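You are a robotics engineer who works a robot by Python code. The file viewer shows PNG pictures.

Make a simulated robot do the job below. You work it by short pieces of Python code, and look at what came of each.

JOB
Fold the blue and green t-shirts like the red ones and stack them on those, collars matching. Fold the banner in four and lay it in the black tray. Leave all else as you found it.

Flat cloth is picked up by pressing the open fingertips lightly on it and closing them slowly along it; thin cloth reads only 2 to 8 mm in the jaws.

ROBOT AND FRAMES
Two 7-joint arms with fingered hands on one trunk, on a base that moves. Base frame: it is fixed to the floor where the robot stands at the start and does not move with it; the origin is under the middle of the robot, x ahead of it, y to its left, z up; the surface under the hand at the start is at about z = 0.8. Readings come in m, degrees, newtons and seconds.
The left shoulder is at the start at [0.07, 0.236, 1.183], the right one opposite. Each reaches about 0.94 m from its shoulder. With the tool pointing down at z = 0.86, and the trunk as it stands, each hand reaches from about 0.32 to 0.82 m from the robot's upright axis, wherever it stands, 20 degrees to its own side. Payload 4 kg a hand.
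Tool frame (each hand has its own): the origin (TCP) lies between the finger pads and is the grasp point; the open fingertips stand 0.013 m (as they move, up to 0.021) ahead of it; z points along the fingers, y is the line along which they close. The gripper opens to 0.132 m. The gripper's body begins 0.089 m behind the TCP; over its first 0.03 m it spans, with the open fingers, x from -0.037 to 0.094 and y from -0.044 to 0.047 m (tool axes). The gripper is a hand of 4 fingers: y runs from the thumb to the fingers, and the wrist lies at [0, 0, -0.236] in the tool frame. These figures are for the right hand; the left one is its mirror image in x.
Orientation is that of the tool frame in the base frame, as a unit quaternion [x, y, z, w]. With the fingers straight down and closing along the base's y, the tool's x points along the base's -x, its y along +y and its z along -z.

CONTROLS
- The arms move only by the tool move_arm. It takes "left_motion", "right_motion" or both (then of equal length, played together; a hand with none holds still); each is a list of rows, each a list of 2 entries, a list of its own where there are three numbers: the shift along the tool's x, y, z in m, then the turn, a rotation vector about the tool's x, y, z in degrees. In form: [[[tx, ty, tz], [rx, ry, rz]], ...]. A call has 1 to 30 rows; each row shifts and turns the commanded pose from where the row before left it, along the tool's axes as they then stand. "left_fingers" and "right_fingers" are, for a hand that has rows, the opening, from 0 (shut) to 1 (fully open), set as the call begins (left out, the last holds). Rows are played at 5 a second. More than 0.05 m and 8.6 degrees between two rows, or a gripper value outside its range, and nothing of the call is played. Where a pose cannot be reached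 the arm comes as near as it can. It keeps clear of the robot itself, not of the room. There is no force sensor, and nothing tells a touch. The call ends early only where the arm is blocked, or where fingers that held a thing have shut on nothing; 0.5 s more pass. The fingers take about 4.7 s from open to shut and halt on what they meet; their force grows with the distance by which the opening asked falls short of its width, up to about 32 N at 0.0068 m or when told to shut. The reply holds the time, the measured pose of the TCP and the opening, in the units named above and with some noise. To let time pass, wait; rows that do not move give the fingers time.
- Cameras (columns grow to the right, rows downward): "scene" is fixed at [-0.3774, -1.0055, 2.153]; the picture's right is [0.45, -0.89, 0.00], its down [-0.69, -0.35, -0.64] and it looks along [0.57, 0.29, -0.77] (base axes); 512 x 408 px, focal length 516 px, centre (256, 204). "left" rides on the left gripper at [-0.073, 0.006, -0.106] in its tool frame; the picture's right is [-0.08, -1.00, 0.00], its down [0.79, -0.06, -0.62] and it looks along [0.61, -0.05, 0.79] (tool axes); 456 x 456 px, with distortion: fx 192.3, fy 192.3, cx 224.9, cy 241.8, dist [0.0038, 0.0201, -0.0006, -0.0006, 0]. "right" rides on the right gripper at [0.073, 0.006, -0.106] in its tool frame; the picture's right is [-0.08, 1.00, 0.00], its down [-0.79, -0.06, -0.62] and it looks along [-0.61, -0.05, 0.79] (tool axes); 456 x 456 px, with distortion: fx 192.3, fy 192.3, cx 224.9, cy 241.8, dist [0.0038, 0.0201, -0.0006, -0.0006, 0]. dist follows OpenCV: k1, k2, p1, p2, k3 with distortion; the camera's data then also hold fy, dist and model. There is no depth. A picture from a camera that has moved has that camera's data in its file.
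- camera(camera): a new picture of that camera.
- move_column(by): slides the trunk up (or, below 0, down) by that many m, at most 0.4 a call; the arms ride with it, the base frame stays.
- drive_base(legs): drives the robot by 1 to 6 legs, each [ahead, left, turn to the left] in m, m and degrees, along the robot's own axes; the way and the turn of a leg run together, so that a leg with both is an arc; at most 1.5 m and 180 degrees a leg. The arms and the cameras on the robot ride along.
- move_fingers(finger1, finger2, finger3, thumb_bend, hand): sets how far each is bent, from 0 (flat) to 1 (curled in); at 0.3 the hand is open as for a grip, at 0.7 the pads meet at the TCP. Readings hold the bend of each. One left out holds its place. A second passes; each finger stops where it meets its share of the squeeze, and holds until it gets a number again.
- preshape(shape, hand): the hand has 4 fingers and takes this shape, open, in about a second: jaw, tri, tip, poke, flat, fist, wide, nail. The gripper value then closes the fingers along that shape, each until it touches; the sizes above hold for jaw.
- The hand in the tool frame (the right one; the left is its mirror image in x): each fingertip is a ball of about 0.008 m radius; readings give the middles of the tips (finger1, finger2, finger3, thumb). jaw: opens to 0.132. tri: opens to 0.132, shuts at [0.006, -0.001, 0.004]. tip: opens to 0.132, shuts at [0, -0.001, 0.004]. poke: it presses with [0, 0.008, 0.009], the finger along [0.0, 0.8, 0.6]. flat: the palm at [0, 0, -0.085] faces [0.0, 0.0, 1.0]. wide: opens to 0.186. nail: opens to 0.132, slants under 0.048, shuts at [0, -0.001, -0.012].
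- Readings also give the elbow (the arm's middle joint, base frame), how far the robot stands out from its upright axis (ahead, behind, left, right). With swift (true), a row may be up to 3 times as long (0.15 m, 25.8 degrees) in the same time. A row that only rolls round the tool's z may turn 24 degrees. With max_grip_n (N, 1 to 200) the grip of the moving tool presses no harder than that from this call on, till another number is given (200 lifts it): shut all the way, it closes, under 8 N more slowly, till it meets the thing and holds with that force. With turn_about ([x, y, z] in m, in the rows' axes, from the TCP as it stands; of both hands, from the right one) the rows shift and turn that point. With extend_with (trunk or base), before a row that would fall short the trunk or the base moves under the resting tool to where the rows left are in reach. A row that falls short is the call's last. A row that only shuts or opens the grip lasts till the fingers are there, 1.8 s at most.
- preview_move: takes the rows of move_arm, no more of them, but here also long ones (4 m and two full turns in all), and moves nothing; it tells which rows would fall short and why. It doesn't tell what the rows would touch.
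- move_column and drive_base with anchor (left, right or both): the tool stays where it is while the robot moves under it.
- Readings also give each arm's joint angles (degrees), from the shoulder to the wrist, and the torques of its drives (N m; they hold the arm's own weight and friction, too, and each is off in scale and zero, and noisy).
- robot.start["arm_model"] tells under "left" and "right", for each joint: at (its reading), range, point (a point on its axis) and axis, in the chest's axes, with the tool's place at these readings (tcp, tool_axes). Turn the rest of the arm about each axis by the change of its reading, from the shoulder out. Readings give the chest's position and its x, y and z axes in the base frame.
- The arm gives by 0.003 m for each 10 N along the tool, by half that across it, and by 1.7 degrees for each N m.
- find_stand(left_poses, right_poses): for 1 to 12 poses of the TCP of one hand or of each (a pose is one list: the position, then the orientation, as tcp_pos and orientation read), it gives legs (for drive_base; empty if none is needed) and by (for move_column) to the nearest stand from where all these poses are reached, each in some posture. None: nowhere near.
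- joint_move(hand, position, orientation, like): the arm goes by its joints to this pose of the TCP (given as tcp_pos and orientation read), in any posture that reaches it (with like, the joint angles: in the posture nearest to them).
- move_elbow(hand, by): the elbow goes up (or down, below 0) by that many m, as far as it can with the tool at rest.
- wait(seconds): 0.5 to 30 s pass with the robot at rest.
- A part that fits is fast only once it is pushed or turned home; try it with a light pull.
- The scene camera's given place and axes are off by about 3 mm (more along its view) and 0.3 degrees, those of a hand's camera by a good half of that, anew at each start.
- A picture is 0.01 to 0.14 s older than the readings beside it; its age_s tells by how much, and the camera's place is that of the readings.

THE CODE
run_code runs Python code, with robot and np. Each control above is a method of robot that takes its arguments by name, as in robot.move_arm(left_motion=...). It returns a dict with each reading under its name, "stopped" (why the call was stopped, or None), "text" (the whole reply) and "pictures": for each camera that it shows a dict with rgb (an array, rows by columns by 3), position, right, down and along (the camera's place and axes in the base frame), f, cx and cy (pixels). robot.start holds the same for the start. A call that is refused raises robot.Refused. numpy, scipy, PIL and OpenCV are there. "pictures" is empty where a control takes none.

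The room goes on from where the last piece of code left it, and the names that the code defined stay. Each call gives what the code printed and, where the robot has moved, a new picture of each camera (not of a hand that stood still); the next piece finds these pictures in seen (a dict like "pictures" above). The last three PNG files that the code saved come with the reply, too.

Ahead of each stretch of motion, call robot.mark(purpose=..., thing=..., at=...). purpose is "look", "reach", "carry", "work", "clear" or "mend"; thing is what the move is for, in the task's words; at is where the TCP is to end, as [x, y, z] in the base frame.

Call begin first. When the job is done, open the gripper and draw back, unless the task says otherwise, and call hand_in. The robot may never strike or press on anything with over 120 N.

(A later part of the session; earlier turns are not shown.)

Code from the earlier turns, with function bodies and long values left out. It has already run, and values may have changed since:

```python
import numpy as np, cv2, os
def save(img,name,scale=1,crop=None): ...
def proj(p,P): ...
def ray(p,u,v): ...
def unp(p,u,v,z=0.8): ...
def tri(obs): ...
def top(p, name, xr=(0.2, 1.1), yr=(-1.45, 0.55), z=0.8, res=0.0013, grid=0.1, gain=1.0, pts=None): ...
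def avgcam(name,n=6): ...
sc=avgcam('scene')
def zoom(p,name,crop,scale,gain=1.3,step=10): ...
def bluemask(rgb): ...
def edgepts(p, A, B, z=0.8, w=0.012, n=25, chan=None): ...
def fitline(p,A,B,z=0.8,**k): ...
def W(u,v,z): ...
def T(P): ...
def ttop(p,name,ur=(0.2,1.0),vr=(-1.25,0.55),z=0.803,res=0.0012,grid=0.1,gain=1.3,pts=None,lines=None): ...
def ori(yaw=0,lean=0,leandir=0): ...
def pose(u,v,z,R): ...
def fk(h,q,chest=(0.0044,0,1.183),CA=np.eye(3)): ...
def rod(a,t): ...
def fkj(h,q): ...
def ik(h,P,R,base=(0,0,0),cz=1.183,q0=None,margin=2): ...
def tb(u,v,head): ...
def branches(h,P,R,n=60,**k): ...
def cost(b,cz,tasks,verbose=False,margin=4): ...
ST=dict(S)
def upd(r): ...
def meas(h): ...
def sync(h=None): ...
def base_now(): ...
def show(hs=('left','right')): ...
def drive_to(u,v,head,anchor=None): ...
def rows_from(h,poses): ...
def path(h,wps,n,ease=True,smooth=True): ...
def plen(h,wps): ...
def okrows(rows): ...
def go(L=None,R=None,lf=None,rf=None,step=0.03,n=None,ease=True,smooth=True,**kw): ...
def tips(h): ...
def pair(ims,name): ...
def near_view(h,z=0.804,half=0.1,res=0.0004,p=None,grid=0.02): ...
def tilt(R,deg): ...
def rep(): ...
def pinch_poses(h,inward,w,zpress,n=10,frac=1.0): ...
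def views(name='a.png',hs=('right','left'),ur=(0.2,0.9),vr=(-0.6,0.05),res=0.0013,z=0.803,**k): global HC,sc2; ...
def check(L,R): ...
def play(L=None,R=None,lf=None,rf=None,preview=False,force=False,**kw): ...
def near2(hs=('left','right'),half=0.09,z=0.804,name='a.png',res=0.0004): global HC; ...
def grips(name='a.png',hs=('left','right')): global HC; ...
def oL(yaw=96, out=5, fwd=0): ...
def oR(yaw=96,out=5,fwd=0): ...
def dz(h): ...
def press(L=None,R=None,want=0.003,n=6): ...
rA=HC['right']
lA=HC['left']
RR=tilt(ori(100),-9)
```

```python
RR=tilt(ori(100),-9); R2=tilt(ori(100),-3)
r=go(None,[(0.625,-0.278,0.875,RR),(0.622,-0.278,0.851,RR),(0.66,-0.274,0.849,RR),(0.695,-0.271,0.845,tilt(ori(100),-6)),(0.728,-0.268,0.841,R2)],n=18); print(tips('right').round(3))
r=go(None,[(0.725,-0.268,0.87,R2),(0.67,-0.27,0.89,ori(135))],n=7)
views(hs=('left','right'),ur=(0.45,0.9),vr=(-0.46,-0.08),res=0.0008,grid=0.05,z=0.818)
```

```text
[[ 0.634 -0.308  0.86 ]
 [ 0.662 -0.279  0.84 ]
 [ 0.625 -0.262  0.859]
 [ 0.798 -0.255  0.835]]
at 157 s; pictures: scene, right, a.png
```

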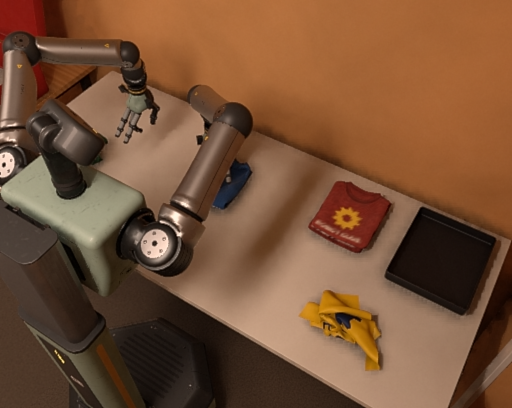

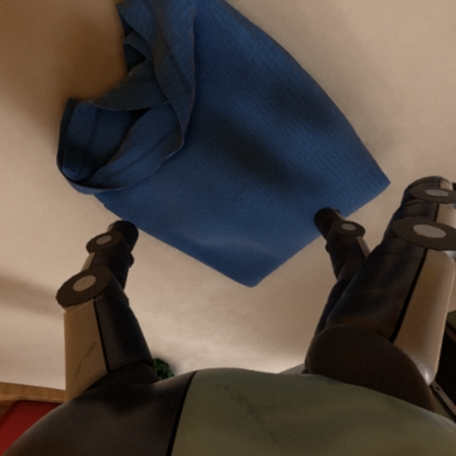

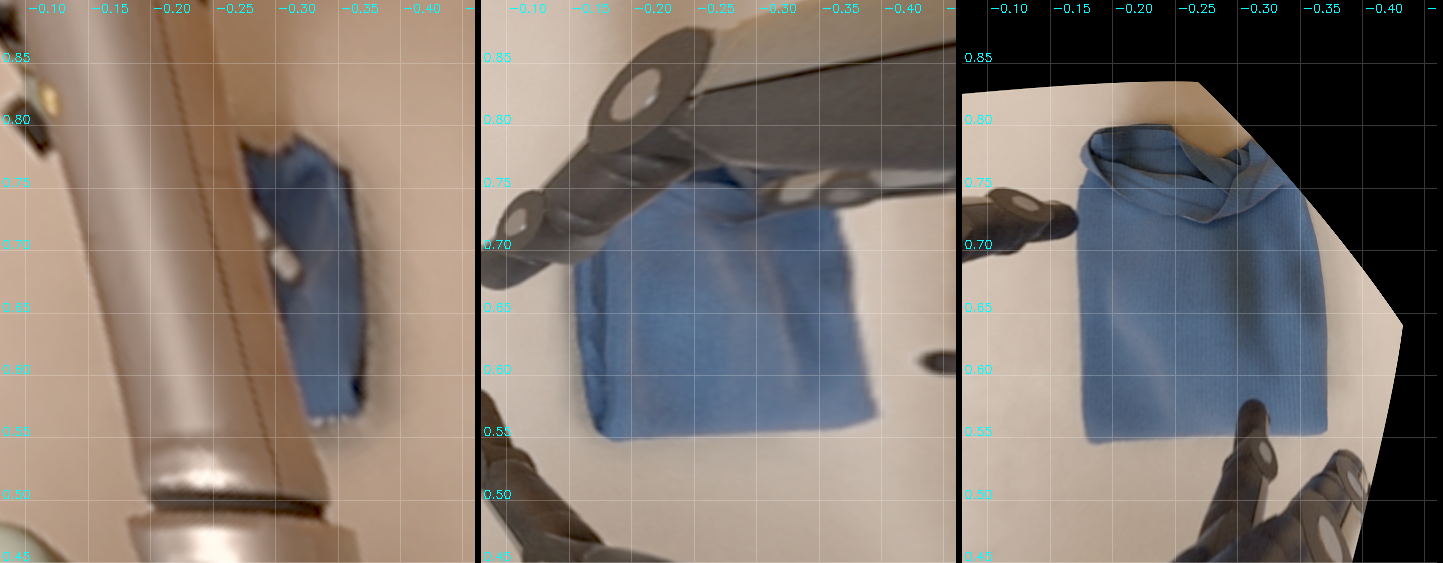

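```python
robot.mark(purpose='work',thing='blue t-shirt',at=list(map(float,W(0.48,-0.27,0.825))))
Z=press(None,(0.657,-0.27,0.824,ori(135)),want=0.0025,n=7); print(ST['right_fingertips'])
zs=Z['right']
def spin(frm,to,n):
    wps=[(frm[0]+(to[0]-frm[0])*t,frm[1]+(to[1]-frm[1])*t,zs,ori(frm[2]+(to[2]-frm[2])*t)) for t in np.linspace(0,1,7)[1:]]
    return go(None,wps,n=n,smooth=False)
print(go(None,[(0.6,-0.27,zs,ori(75)),(0.54,-0.27,zs,ori(15)),(0.485,-0.265,zs,ori(-48))],preview=True))
r=spin((0.657,-0.27,135),(0.625,-0.269,105),7); show(['right'])
views(hs=('left','right'),ur=(0.4,0.9),vr=(-0.46,-0.08),res=0.0008,grid=0.05,z=0.818)
```

```text
right z 0.8240 lag 1.0; 
right z 0.8210 lag 1.6; 
[[0.0237, 0.102, -0.013], [0.0008, 0.0683, 0.0048], [-0.0233, 0.1029, -0.0121], [-0.0007, -0.0698, 0.0035]]
PREVIEW ok
True
right T [ 0.6254 -0.2686  0.8216] cmd [ 0.625  -0.269   0.8201] w 0.1192 y [-0.96 -0.26 -0.  ] z [ 0. -0. -1.] q [104, 5, -120, 86, -62, 16, -23]
base T [ 0.087 -0.267] 0.4 chest z 1.1829 clock 161.3
at 161 s; pictures: scene, right, a.png
```

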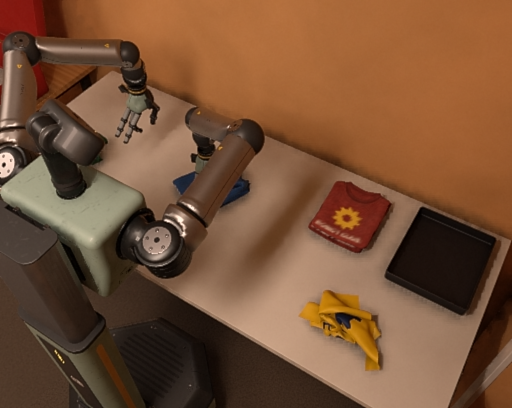

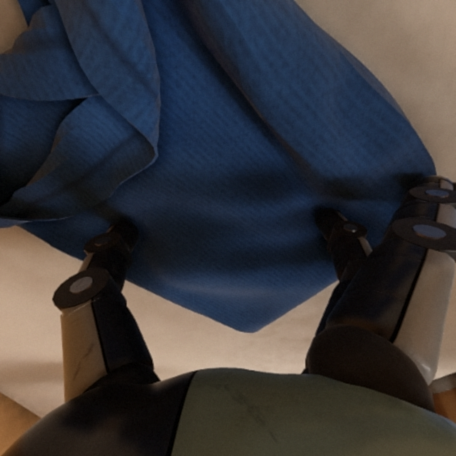

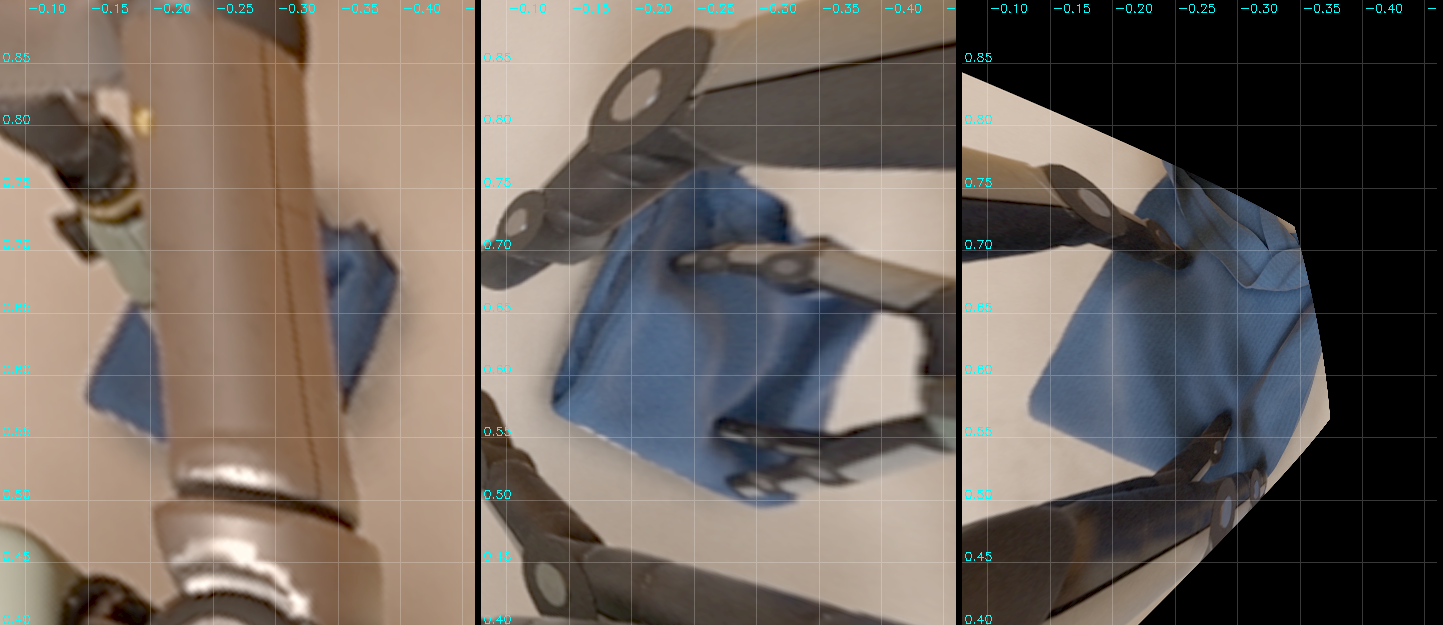

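```python
r=spin((0.625,-0.269,105),(0.485,-0.267,-48),24); show(['right'])
robot.mark(purpose='reach',thing='blue t-shirt',at=list(map(float,W(0.59,-0.335,0.82))))
r=go(None,[(0.485,-0.267,0.865,ori(-48)),(0.50,-0.31,0.905,ori(-10)),(0.55,-0.37,0.92,ori(45))],n=13,rf=0.07); show(['right'])
views(hs=('left','right'),ur=(0.3,0.75),vr=(-0.46,-0.08),res=0.0008,grid=0.05,z=0.818)
```

```text
right T [ 0.4852 -0.2665  0.8217] cmd [ 0.485  -0.267   0.8201] w 0.1188 y [ 0.74  0.67 -0.  ] z [-0. -0. -1.] q [100, 10, -109, 113, -71, 2, 150]
base T [ 0.087 -0.267] 0.4 chest z 1.1828 clock 167.2
right T [ 0.5505 -0.3681  0.9206] cmd [ 0.55 -0.37  0.92] w 0.0706 y [-0.7   0.71  0.  ] z [-0. -0. -1.] q [119, 25, -117, 116, -66, 18, 44]
base T [ 0.087 -0.267] 0.4 chest z 1.1827 clock 172.0
at 172 s; pictures: scene, right, a.png
```

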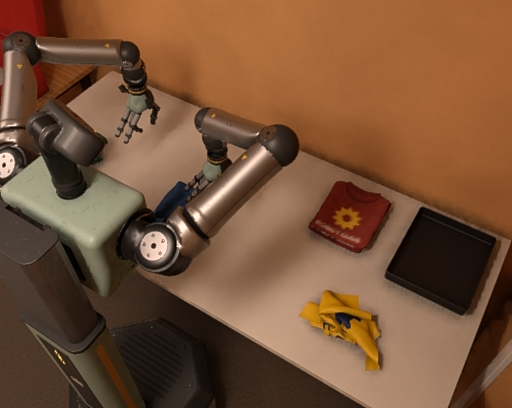

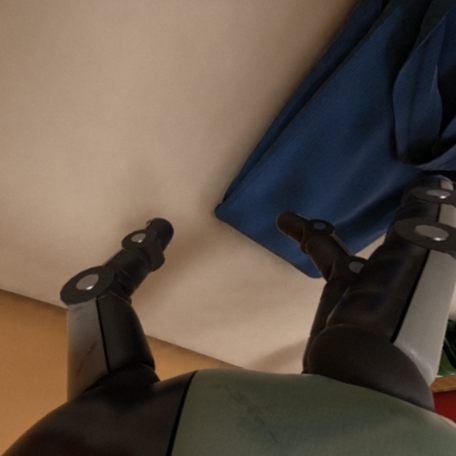

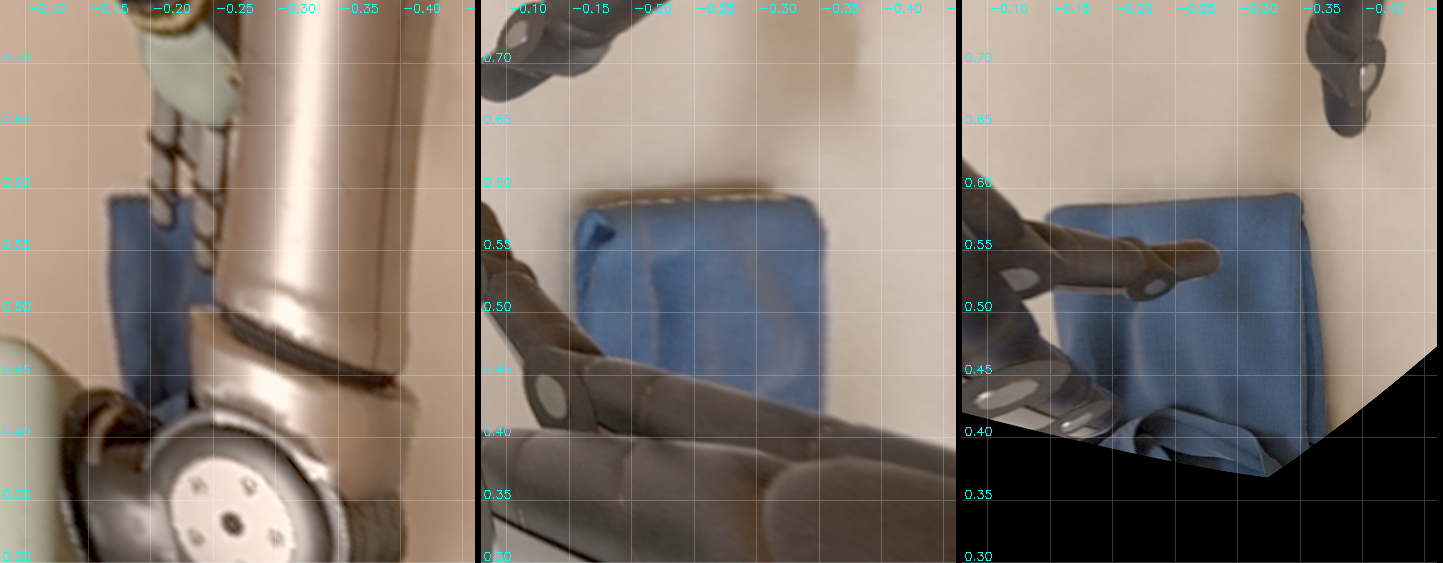

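```python
def toolpt(h,u,v,x):
    s=1 if h=='right' else -1
    c=dict(position=np.array([0.073*s,0.006,-0.106]),right=np.array([-0.08,1.0*s,0]),down=np.array([-0.79*s,-0.06,-0.62]),along=np.array([-0.61*s,-0.05,0.79]),f=192.3,fy=192.3,cx=224.9,cy=241.8,dist=np.array([0.0038,0.0201,-0.0006,-0.0006,0]))
    d=ray(c,u,v); t=(x*s-c['position'][0])/d[0]; return (c['position']+t*d).round(4)
print('w=0.04 thumb',toolpt('right',180,231,0),toolpt('right',158,237,0.010),toolpt('right',103,277,0.011))
print('w=0.04 finger',toolpt('right',267,224,0),toolpt('right',297,225,0.009),toolpt('right',340,263,0.010))
print('w=0 thumb',toolpt('right',207,228,0),toolpt('right',187,232,0.010),toolpt('right',133,267,0.011))
print('w=0 finger',toolpt('right',235,223,0),toolpt('right',260,225,0.009),toolpt('right',300,259,0.010))
print('w=0.07 thumb',toolpt('right',158,233,0),toolpt('right',138,239,0.010),toolpt('right',87,285,0.011))
print('w=0.12 thumb',toolpt('right',123,236,0),toolpt('right',103,241,0.010),toolpt('right',82,286,0.011))
rA=HC['right'];lA=HC['left']
pair([zoom(rA,None,(190,120,350,290),4.5,gain=2.2,step=20),zoom(lA,None,(110,245,240,345),6,gain=2.2,step=20)],'a.png')
```

```text
w=0.04 thumb [ 0.     -0.0314  0.0041] [ 0.01   -0.0383 -0.0158] [ 0.011  -0.0549 -0.0463]
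w=0.04 finger [0.     0.029  0.0056] [ 0.009   0.043  -0.0114] [ 0.01    0.0517 -0.0449]
w=0 thumb [ 0.     -0.0126  0.0056] [ 0.01   -0.0217 -0.0126] [ 0.011  -0.0431 -0.0409]
w=0 finger [0.     0.0071 0.0096] [ 0.009   0.0219 -0.0088] [ 0.01    0.0356 -0.041 ]
w=0.07 thumb [ 0.     -0.0467  0.0034] [ 0.01   -0.05   -0.0165] [ 0.011  -0.0598 -0.0506]
w=0.12 thumb [ 0.     -0.0713  0.0025] [ 0.01   -0.071  -0.0163] [ 0.011  -0.0618 -0.051 ]
at 172 s; pictures: a.png
```

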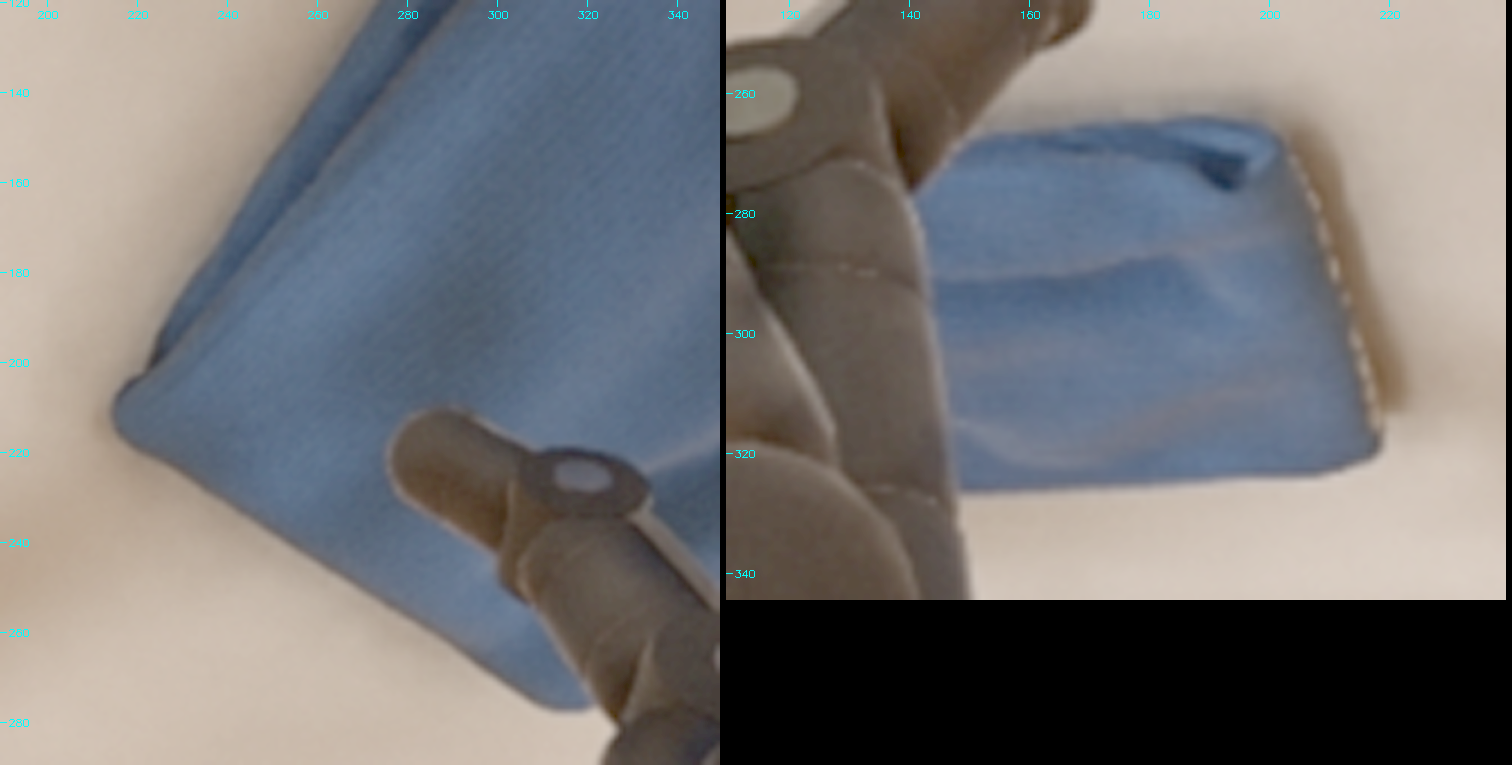

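```python
robot.mark(purpose='reach',thing='blue t-shirt',at=list(map(float,W(0.572,-0.192,0.822))))
QL=oL(93,5,-16); QR=oR(93,5,-16)
r=go([(0.60,-0.10,0.91,oL(88,3,-8)),(0.575,-0.19,0.865,QL)],[(0.57,-0.345,0.89,oR(75,3,-8)),(0.581,-0.32,0.865,QR)],lf=0.038,rf=0.038,step=0.025); show()
near2(half=0.08,z=0.815); print(tips('left').round(3),tips('right').round(3))
```

```text
left T [ 0.5747 -0.189   0.8652] cmd [ 0.575 -0.19   0.865] w 0.0392 y [-0.96 -0.05  0.28] z [-0.27 -0.1  -0.96] q [106, 20, -116, 92, -68, 31, -14]
right T [ 0.5822 -0.3188  0.8647] cmd [ 0.581 -0.32   0.865] w 0.0382 y [-0.96 -0.05  0.28] z [-0.28  0.07 -0.96] q [112, 12, -126, 90, -58, 38, -14]
base T [ 0.087 -0.267] 0.4 chest z 1.1821 clock 174.7
[[ 0.479 -0.17   0.903]
 [ 0.548 -0.191  0.868]
 [ 0.481 -0.216  0.907]
 [ 0.6   -0.189  0.854]] [[ 0.488 -0.349  0.904]
 [ 0.555 -0.32   0.868]
 [ 0.485 -0.303  0.906]
 [ 0.608 -0.317  0.854]]
at 175 s; pictures: scene, right, left, a.png
```

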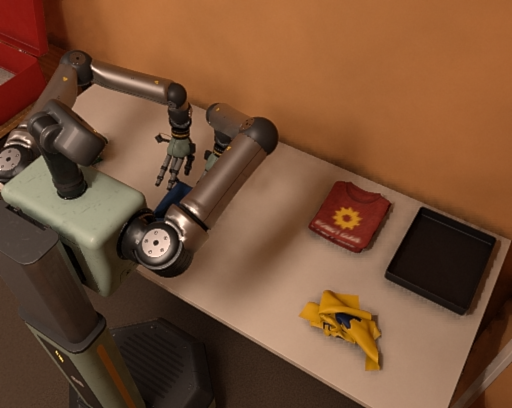

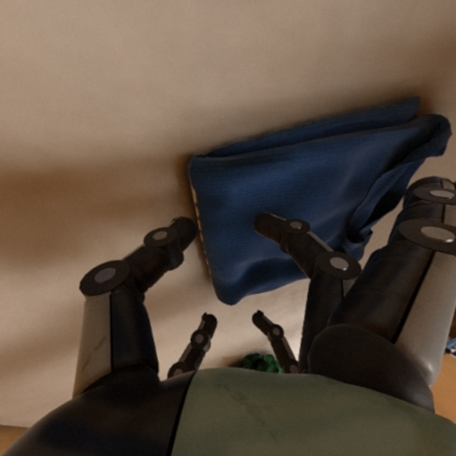

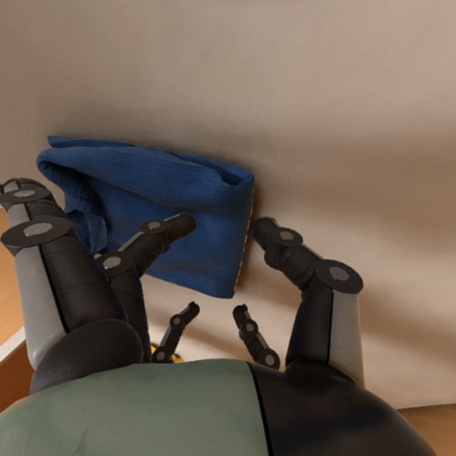

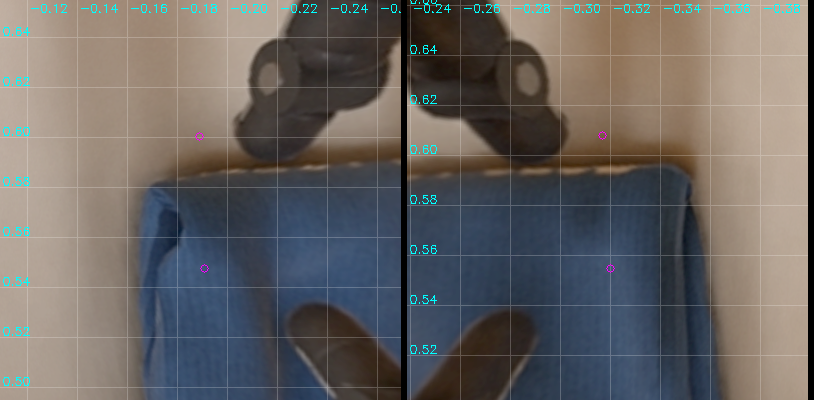

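```python
r=go([(0.572,-0.191,0.8195)],[(0.578,-0.322,0.821)],n=7); rep()
d=(-0.998,-0.05)
r=play(pinch_poses('left',d,0.035,0.8195,n=9,frac=0.9),pinch_poses('right',d,0.035,0.821,n=9,frac=0.9),lf=0,rf=0,max_grip_n=12); rep(); grips()
```

```text
left dz 1.1 z 0.8195 w 0.0374 tipz [-0.0116  0.0062 -0.0121  0.0038] tq [24.25, 1.75, 9.45, -1.86, 0.11, -0.17, 0.12]
right dz 2.3 z 0.8210 w 0.0382 tipz [-0.0128  0.0042 -0.0117  0.0029] tq [19.84, 0.82, 4.26, -2.08, -0.09, 0.07, -0.02]
left dz 1.0 z 0.8195 w 0.0029 tipz [-0.0089  0.0059 -0.0091  0.0044] tq [23.38, 1.66, 9.02, -1.58, -0.22, -0.13, 0.12]
right dz 1.0 z 0.8210 w 0.0011 tipz [-0.0095  0.0056 -0.0084  0.0037] tq [21.75, 1.32, 4.93, -2.74, -0.15, -0.23, -0.05]
at 180 s; pictures: scene, right, left, a.png
```

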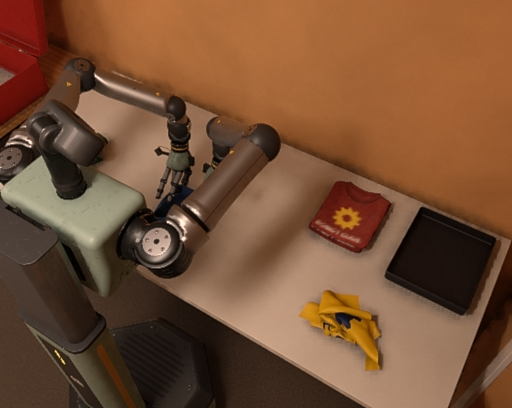

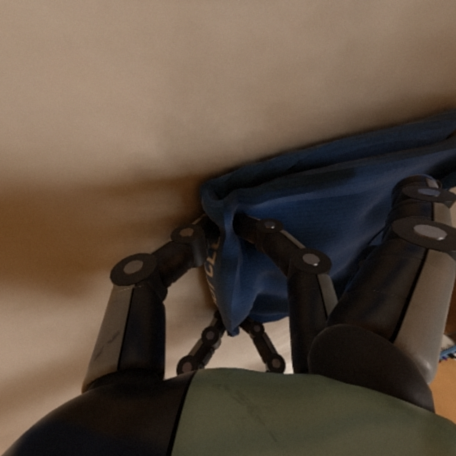

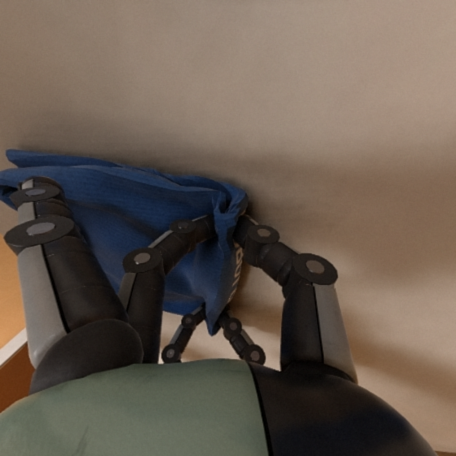

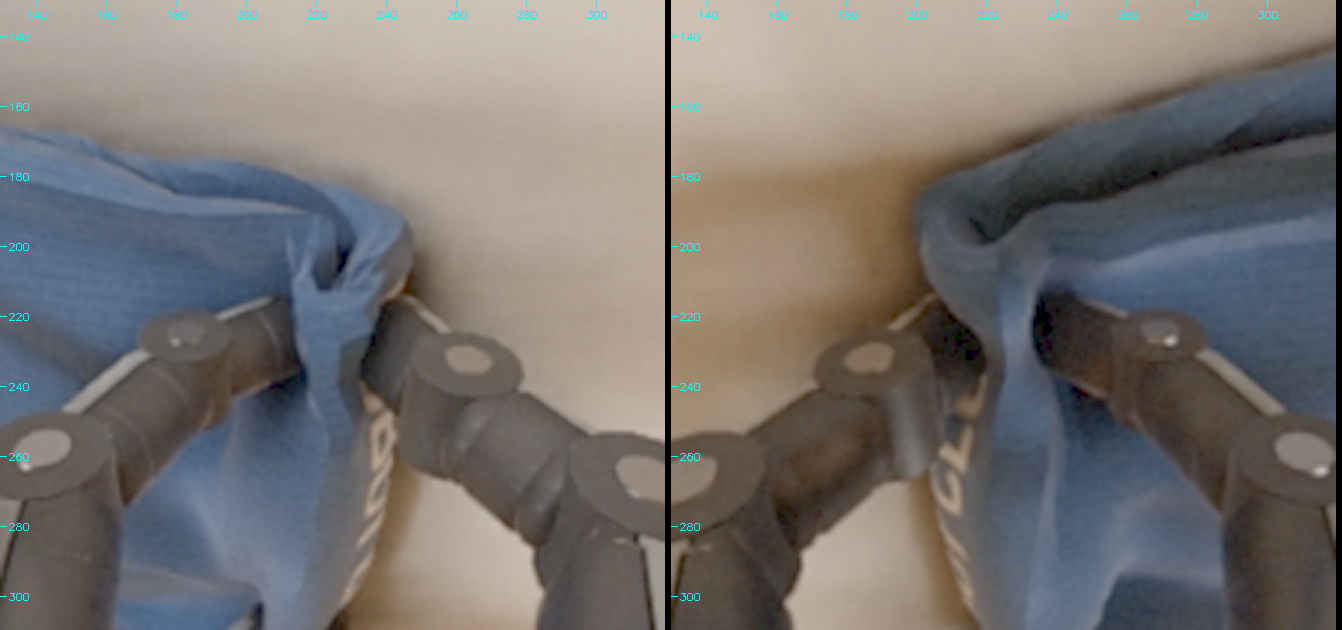

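```python
robot.mark(purpose='carry',thing='blue t-shirt',at=list(map(float,W(0.67,-0.672,0.86))))
r=go([(0.55,-0.192,0.88,oL(92,5,-10)),(0.535,-0.191,0.99,oL(91,5,5)),(0.56,-0.19,1.10,oL(90,5,20))],[(0.555,-0.323,0.88,oR(92,5,-10)),(0.538,-0.322,0.99,oR(91,5,5)),(0.56,-0.321,1.10,oR(90,5,20))],n=16); show()
zoom(avgcam('scene',3),'a.png',(120,90,280,260),5,gain=1.8)
```

```text
left T [ 0.5609 -0.1901  1.1   ] cmd [ 0.56 -0.19  1.1 ] w 0.0022 y [-0.94  0.   -0.34] z [ 0.34 -0.09 -0.94] q [140, 29, -107, 123, -69, 21, 5]
right T [ 0.5608 -0.3199  1.0996] cmd [ 0.56  -0.321  1.1  ] w 0.0011 y [-0.94 -0.   -0.34] z [ 0.34  0.08 -0.94] q [142, 25, -108, 122, -66, 22, 8]
base T [ 0.087 -0.267] 0.4 chest z 1.1835 clock 183.5
at 184 s; pictures: scene, right, left, a.png
```

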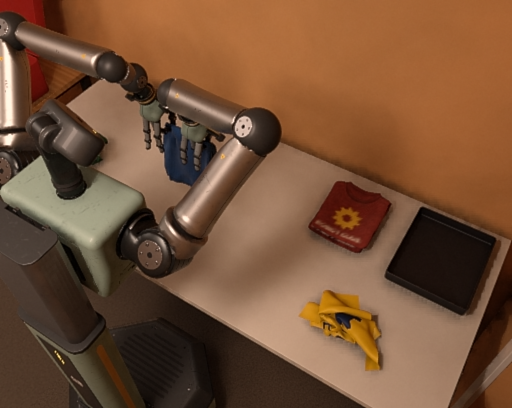

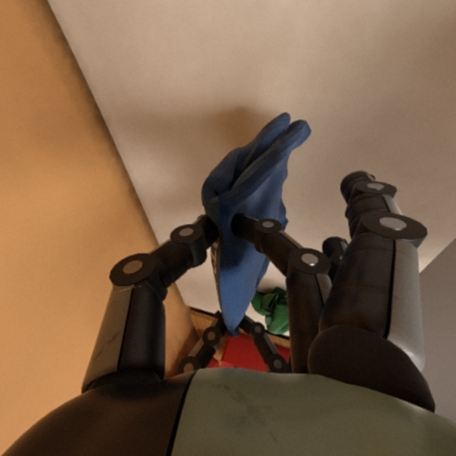

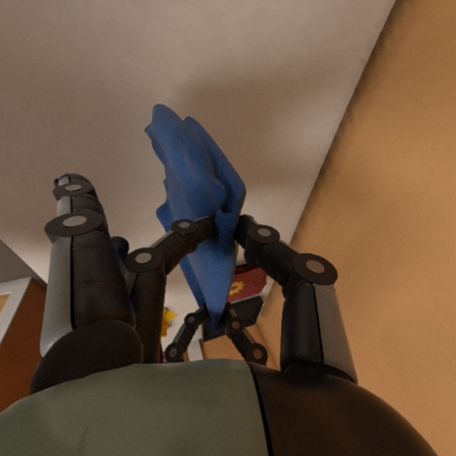

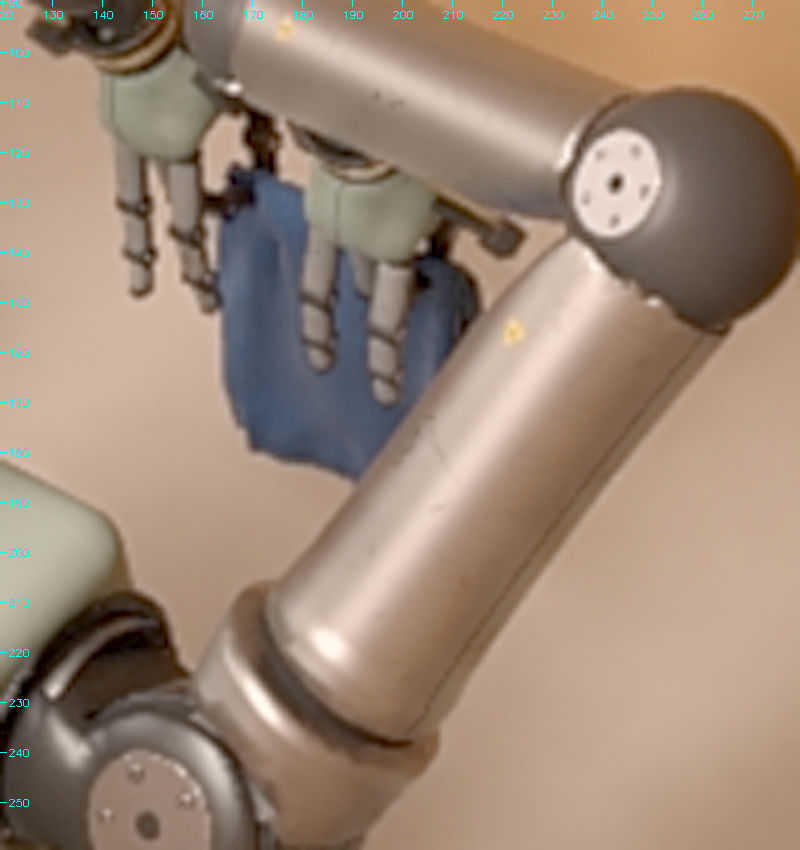

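```python
def unp_u(p,u,v,U):
    d=T(ray(p,u,v)); o=T(p['position']); t=(U-o[0])/d[0]; return o+t*d
for U in (0.55,0.565): print([unp_u(seen['scene'],*q,U).round(3) for q in ((170,179),(190,185.5))])
X,e=tri([(seen['left'],158,104),(seen['scene'],170,179)]);print(T(X).round(3),e)
drive_to(0.135,-0.75,0.0); show()
```

```text
[array([ 0.55 , -0.169,  0.868]), array([ 0.55 , -0.255,  0.886])]
[array([ 0.565, -0.154,  0.845]), array([ 0.565, -0.241,  0.864])]
[ 0.552 -0.161  0.859] [array([3.2, 2.5]), array([-1.2,  0.5])]
left T [ 0.6099 -0.6672  1.1   ] cmd [ 0.6099 -0.6672  1.1   ] w 0.0022 y [-0.94  0.   -0.34] z [ 0.34 -0.09 -0.93] q [140, 29, -107, 123, -69, 21, 5]
right T [ 0.6096 -0.7974  1.1   ] cmd [ 0.6096 -0.7974  1.1   ] w 0.0011 y [-0.94 -0.   -0.34] z [ 0.34  0.08 -0.94] q [142, 25, -108, 122, -66, 22, 8]
base T [ 0.135 -0.747] 0.6 chest z 1.1835 clock 187.3
at 188 s; pictures: scene, right, left
```

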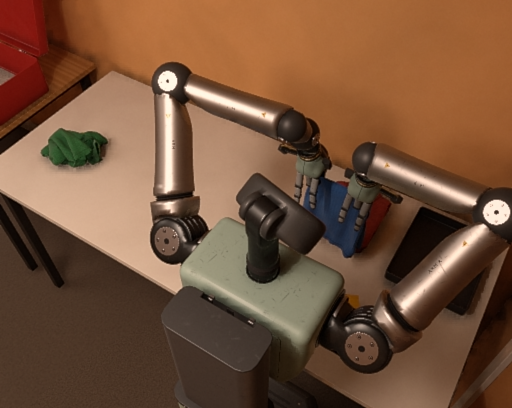

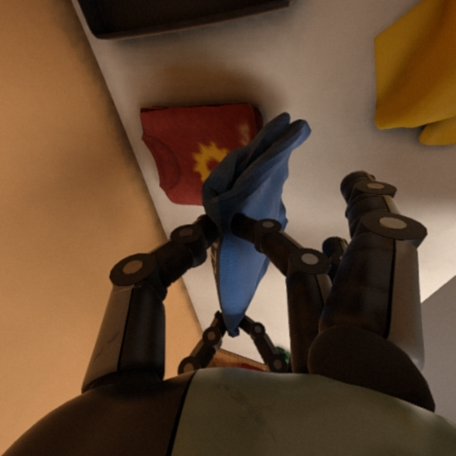

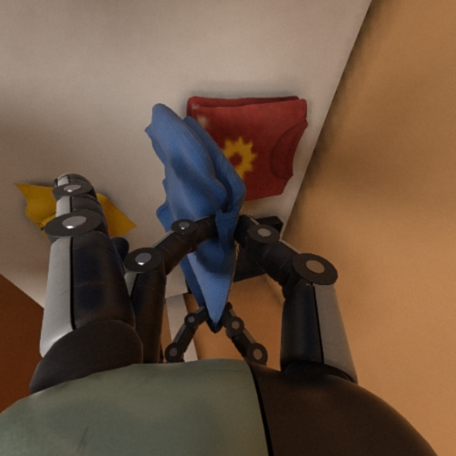

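```python
sc2=avgcam('scene',3); HC={h:avgcam(h,3) for h in ('left','right')}
pair([zoom(HC['left'],None,(135,85,320,230),4,gain=2.0,step=20),zoom(HC['right'],None,(130,90,320,230),4,gain=2.0,step=20)],'a.png')
pair([ttop(q,None,ur=(0.6,0.97),vr=(-0.9,-0.58),res=0.0007,grid=0.05,z=0.83,gain=1.8) for q in (sc,HC['left'],HC['right'])],'b.png')
zoom(sc2,'c.png',(290,160,410,270),7,gain=1.8)
```

```text
at 188 s; pictures: a.png, b.png, c.png
```

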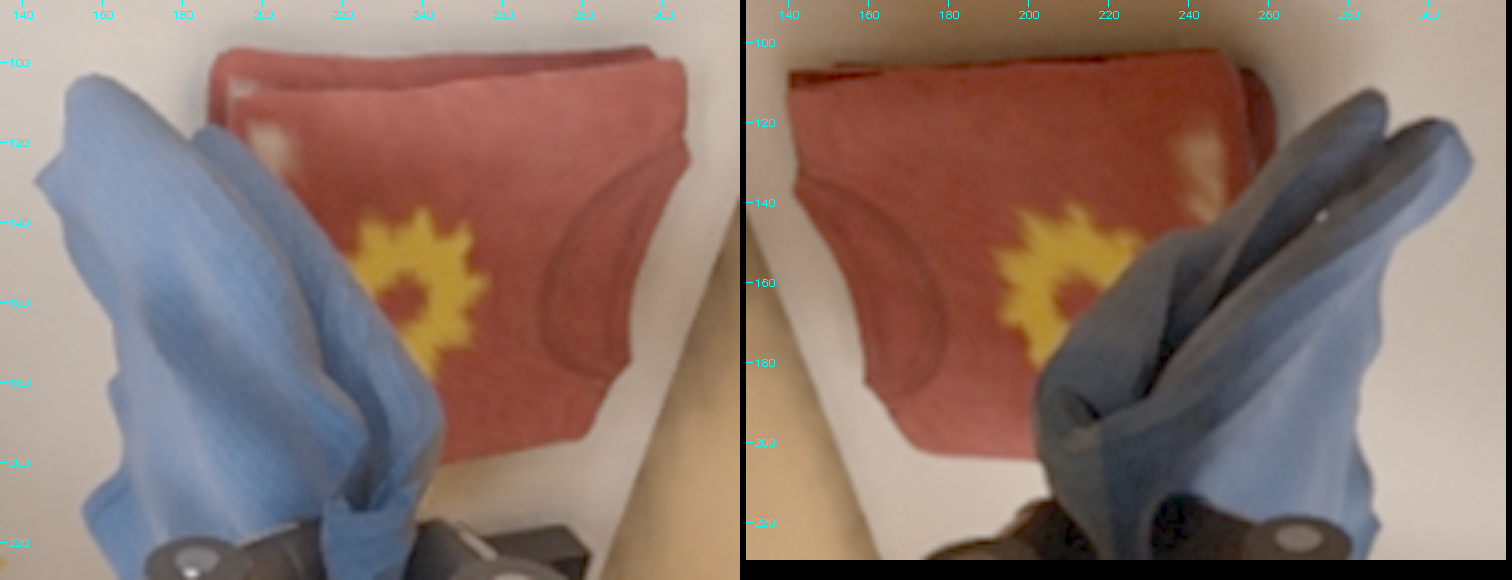

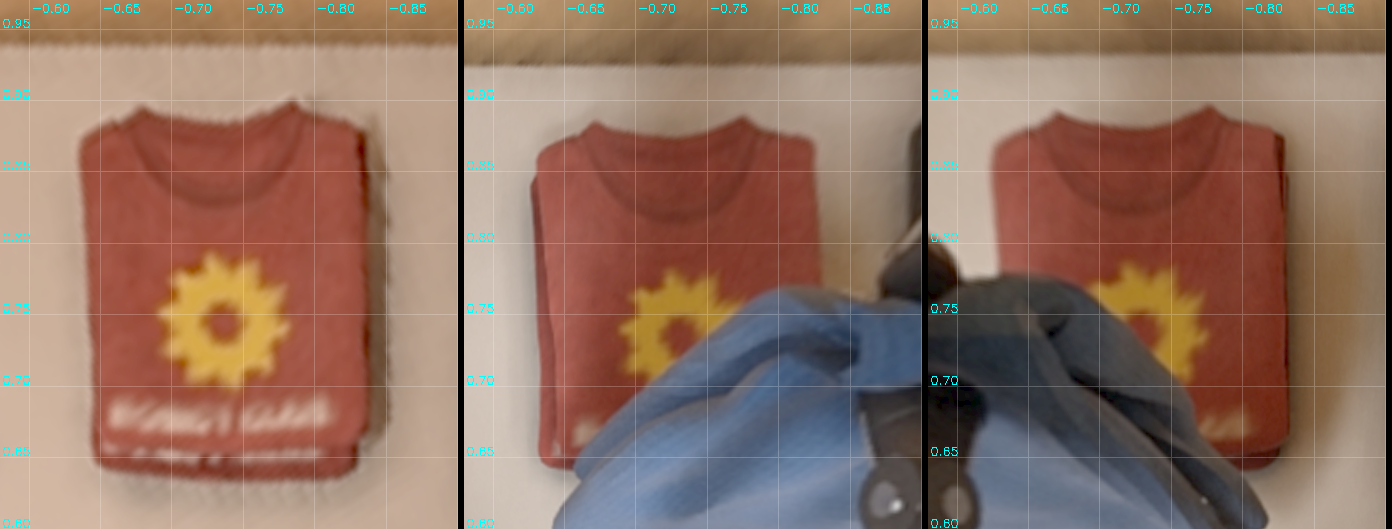

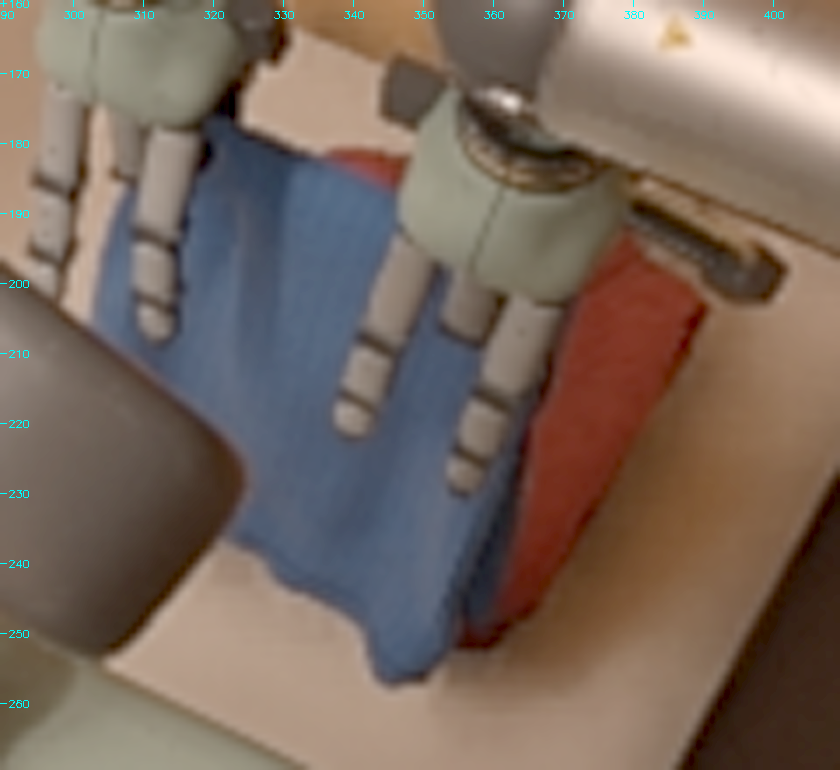

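```python
for nm,a,b in (('hem R',(306,124),(347,256.5)),('collar R',(287,113),(359,249))):
    X,e=tri([(HC['right'],*a),(sc2,*b)]);print(nm,T(X).round(3),e)
for nm,a,b in (('tipL',(307,124),(159,185)),('tipR',(292,174.5),(141,136.5)),('hub',(234,159),(215,166))):
    X,e=tri([(HC['left'],*a),(HC['right'],*b)]);print(nm,T(X).round(3),e)
for z in (0.86,0.875): print(z,[T(unp(HC['left'],*q,z)).round(3) for q in ((157,104),(187,116),(144,130))],[T(unp(HC['right'],*q,z)).round(3) for q in ((306,124),(287,113))])
def two(u,vc,z,half=0.065,yaw=0,fwd=20,out=5):
    a=np.radians(yaw); du,dv=-np.sin(a)*half,np.cos(a)*half
    return (u+du,vc+dv,z,oL(90+yaw,out,fwd)),(u-du,vc-dv,z,oR(90+yaw,out,fwd))
def go2(wps,**k):
    return go([w[0] for w in wps],[w[1] for w in wps],**k)
lay=[two(0.75,-0.73,1.115,yaw=1,fwd=28),two(0.895,-0.727,1.105,yaw=2,fwd=35),two(0.89,-0.727,1.075,yaw=2,fwd=35),two(0.85,-0.728,1.045,yaw=2,fwd=35),two(0.78,-0.731,0.98,yaw=2,fwd=35),two(0.71,-0.733,0.91,yaw=2,fwd=38),two(0.665,-0.735,0.858,yaw=2,fwd=40)]
go2(lay,preview=True)
```

```text
hem R [ 0.573 -0.813  0.882] [array([-0.1,  0.3]), array([0.1, 0. ])]
collar R [ 0.596 -0.833  0.911] [array([ 0.4, -2.5]), array([-0.7, -0.5])]
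tipL [ 0.89  -0.671  0.827] [array([1.4, 0.2]), array([ 1.2, -0.3])]
tipR [ 0.897 -0.778  0.824] [array([1.3, 0.3]), array([ 1.5, -0.2])]
hub [ 0.732 -0.729  0.831] [array([0.4, 0. ]), array([ 0.4, -0.1])]
0.86 [array([ 0.596, -0.638,  0.86 ]), array([ 0.636, -0.651,  0.86 ]), array([ 0.573, -0.669,  0.86 ])] [array([ 0.573, -0.808,  0.86 ]), array([ 0.601, -0.822,  0.86 ])]
0.875 [array([ 0.595, -0.636,  0.875]), array([ 0.633, -0.648,  0.875]), array([ 0.573, -0.665,  0.875])] [array([ 0.573, -0.811,  0.875]), array([ 0.6  , -0.824,  0.875])]
PREVIEW ok
at 188 s; pictures: scene
```

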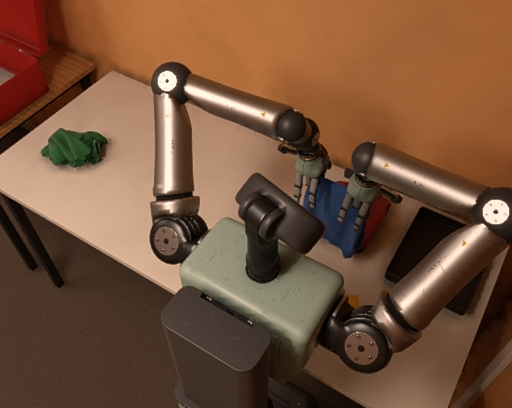

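```python
r=go2([two(0.75,-0.73,1.112,yaw=0,fwd=28),two(0.86,-0.728,1.108,yaw=0,fwd=34),two(0.895,-0.727,1.09,yaw=-1,fwd=35)],n=16); show()
HC={h:avgcam(h,2) for h in ('left','right')}
pair([ttop(q,None,ur=(0.6,0.97),vr=(-0.9,-0.58),res=0.0007,grid=0.05,z=0.85,gain=1.8) for q in (HC['left'],HC['right'])],'b.png')
```

```text
left T [ 0.8966 -0.6638  1.0901] cmd [ 0.8961 -0.662   1.09  ] w 0.0022 y [-0.82  0.02 -0.57] z [ 0.57 -0.1  -0.82] q [125, 14, -122, 75, -54, 10, -28]
right T [ 0.8941 -0.7938  1.0895] cmd [ 0.8939 -0.792   1.09  ] w 0.0011 y [-0.82  0.01 -0.57] z [ 0.57  0.08 -0.82] q [126, 9, -124, 74, -53, 12, -21]
base T [ 0.135 -0.747] 0.6 chest z 1.1838 clock 191.9
at 194 s; pictures: scene, right, left, b.png
```

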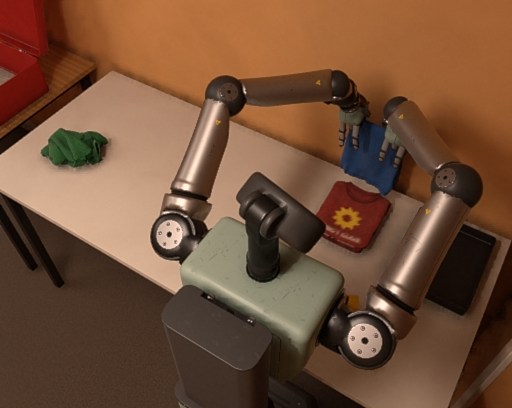

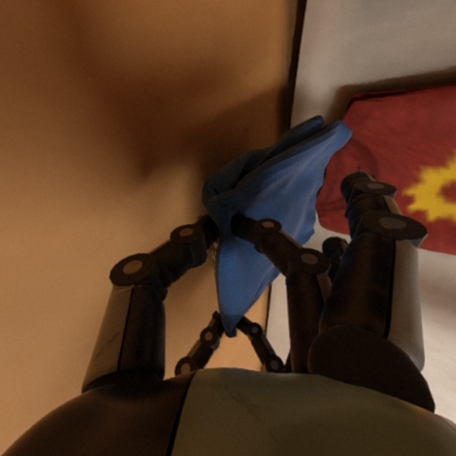

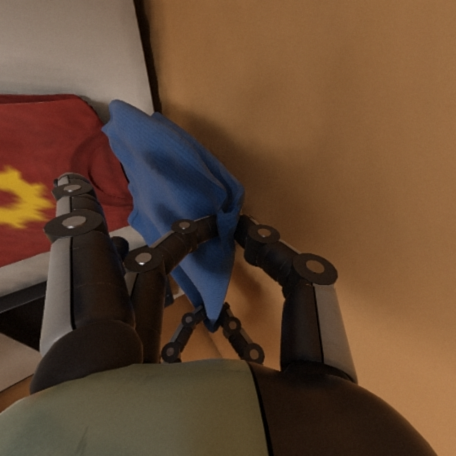

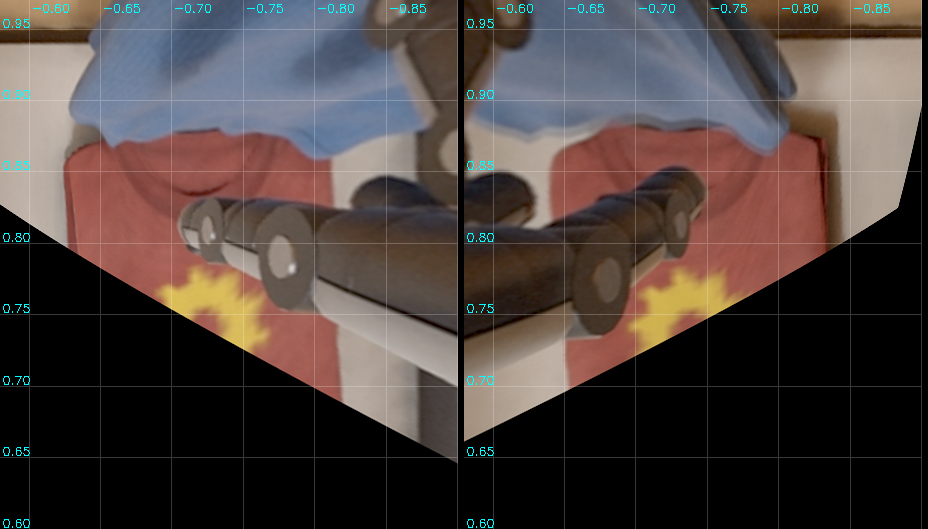

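```python
r=go2([two(0.889,-0.727,1.068,yaw=0,fwd=35),two(0.865,-0.728,1.05,yaw=1,fwd=34),two(0.82,-0.729,1.012,yaw=1.5,fwd=32),two(0.775,-0.731,0.968,yaw=2,fwd=30)],n=12); show()
HC={h:avgcam(h,2) for h in ('left','right')}
pair([ttop(q,None,ur=(0.6,0.97),vr=(-0.9,-0.58),res=0.0007,grid=0.05,z=0.84,gain=1.8) for q in (HC['left'],HC['right'])],'b.png')
```

```text
left T [ 0.7734 -0.6674  0.9674] cmd [ 0.7727 -0.666   0.968 ] w 0.0022 y [-0.87 -0.03 -0.5 ] z [ 0.5  -0.07 -0.86] q [121, 22, -121, 104, -56, -6, -8]
right T [ 0.7775 -0.7984  0.9674] cmd [ 0.7773 -0.796   0.968 ] w 0.0011 y [-0.87 -0.03 -0.5 ] z [ 0.49  0.1  -0.86] q [123, 18, -124, 102, -52, -4, -9]
base T [ 0.135 -0.747] 0.6 chest z 1.1828 clock 196.3
at 197 s; pictures: scene, right, left, b.png
```

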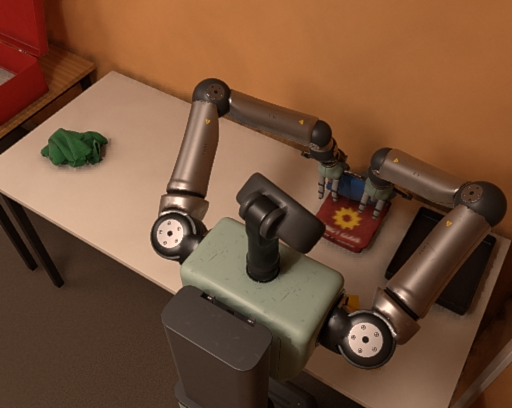

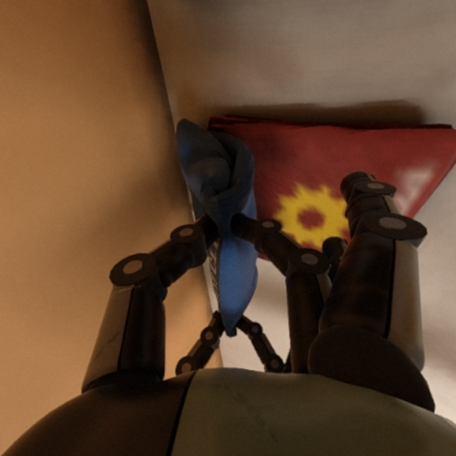

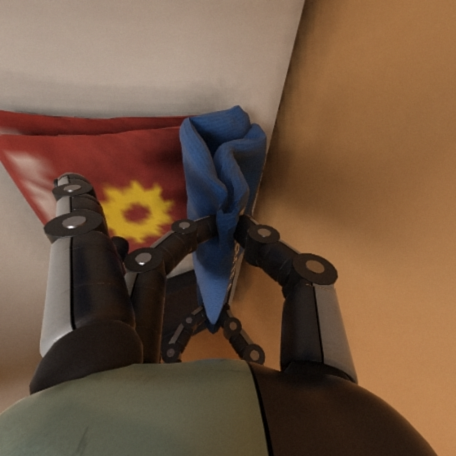

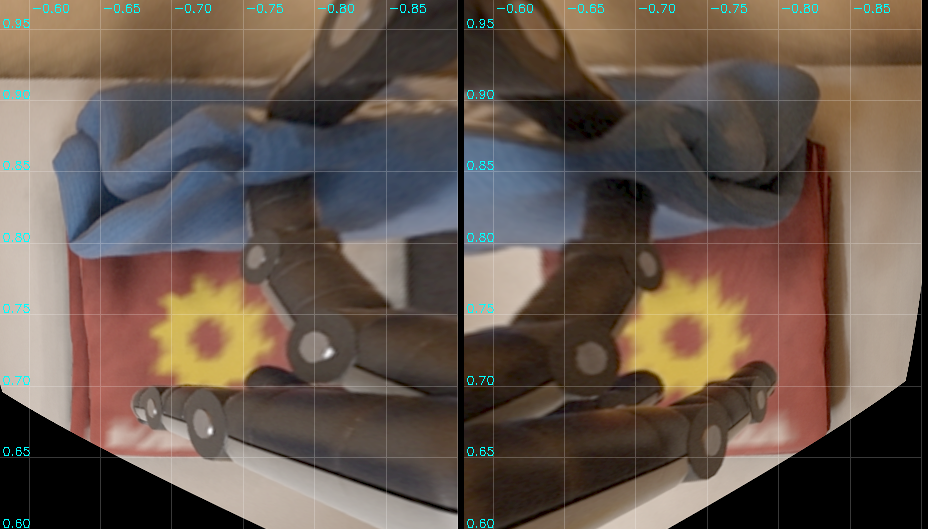

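```python
pair([zoom(HC['left'],None,(165,90,290,250),5.5,gain=2.2,step=20),zoom(HC['right'],None,(160,100,285,260),5.5,gain=2.4,step=20)],'a.png')
zoom(avgcam('scene',3),'c.png',(300,140,410,240),8,gain=1.8)
```

```text
at 197 s; pictures: a.png, c.png
```

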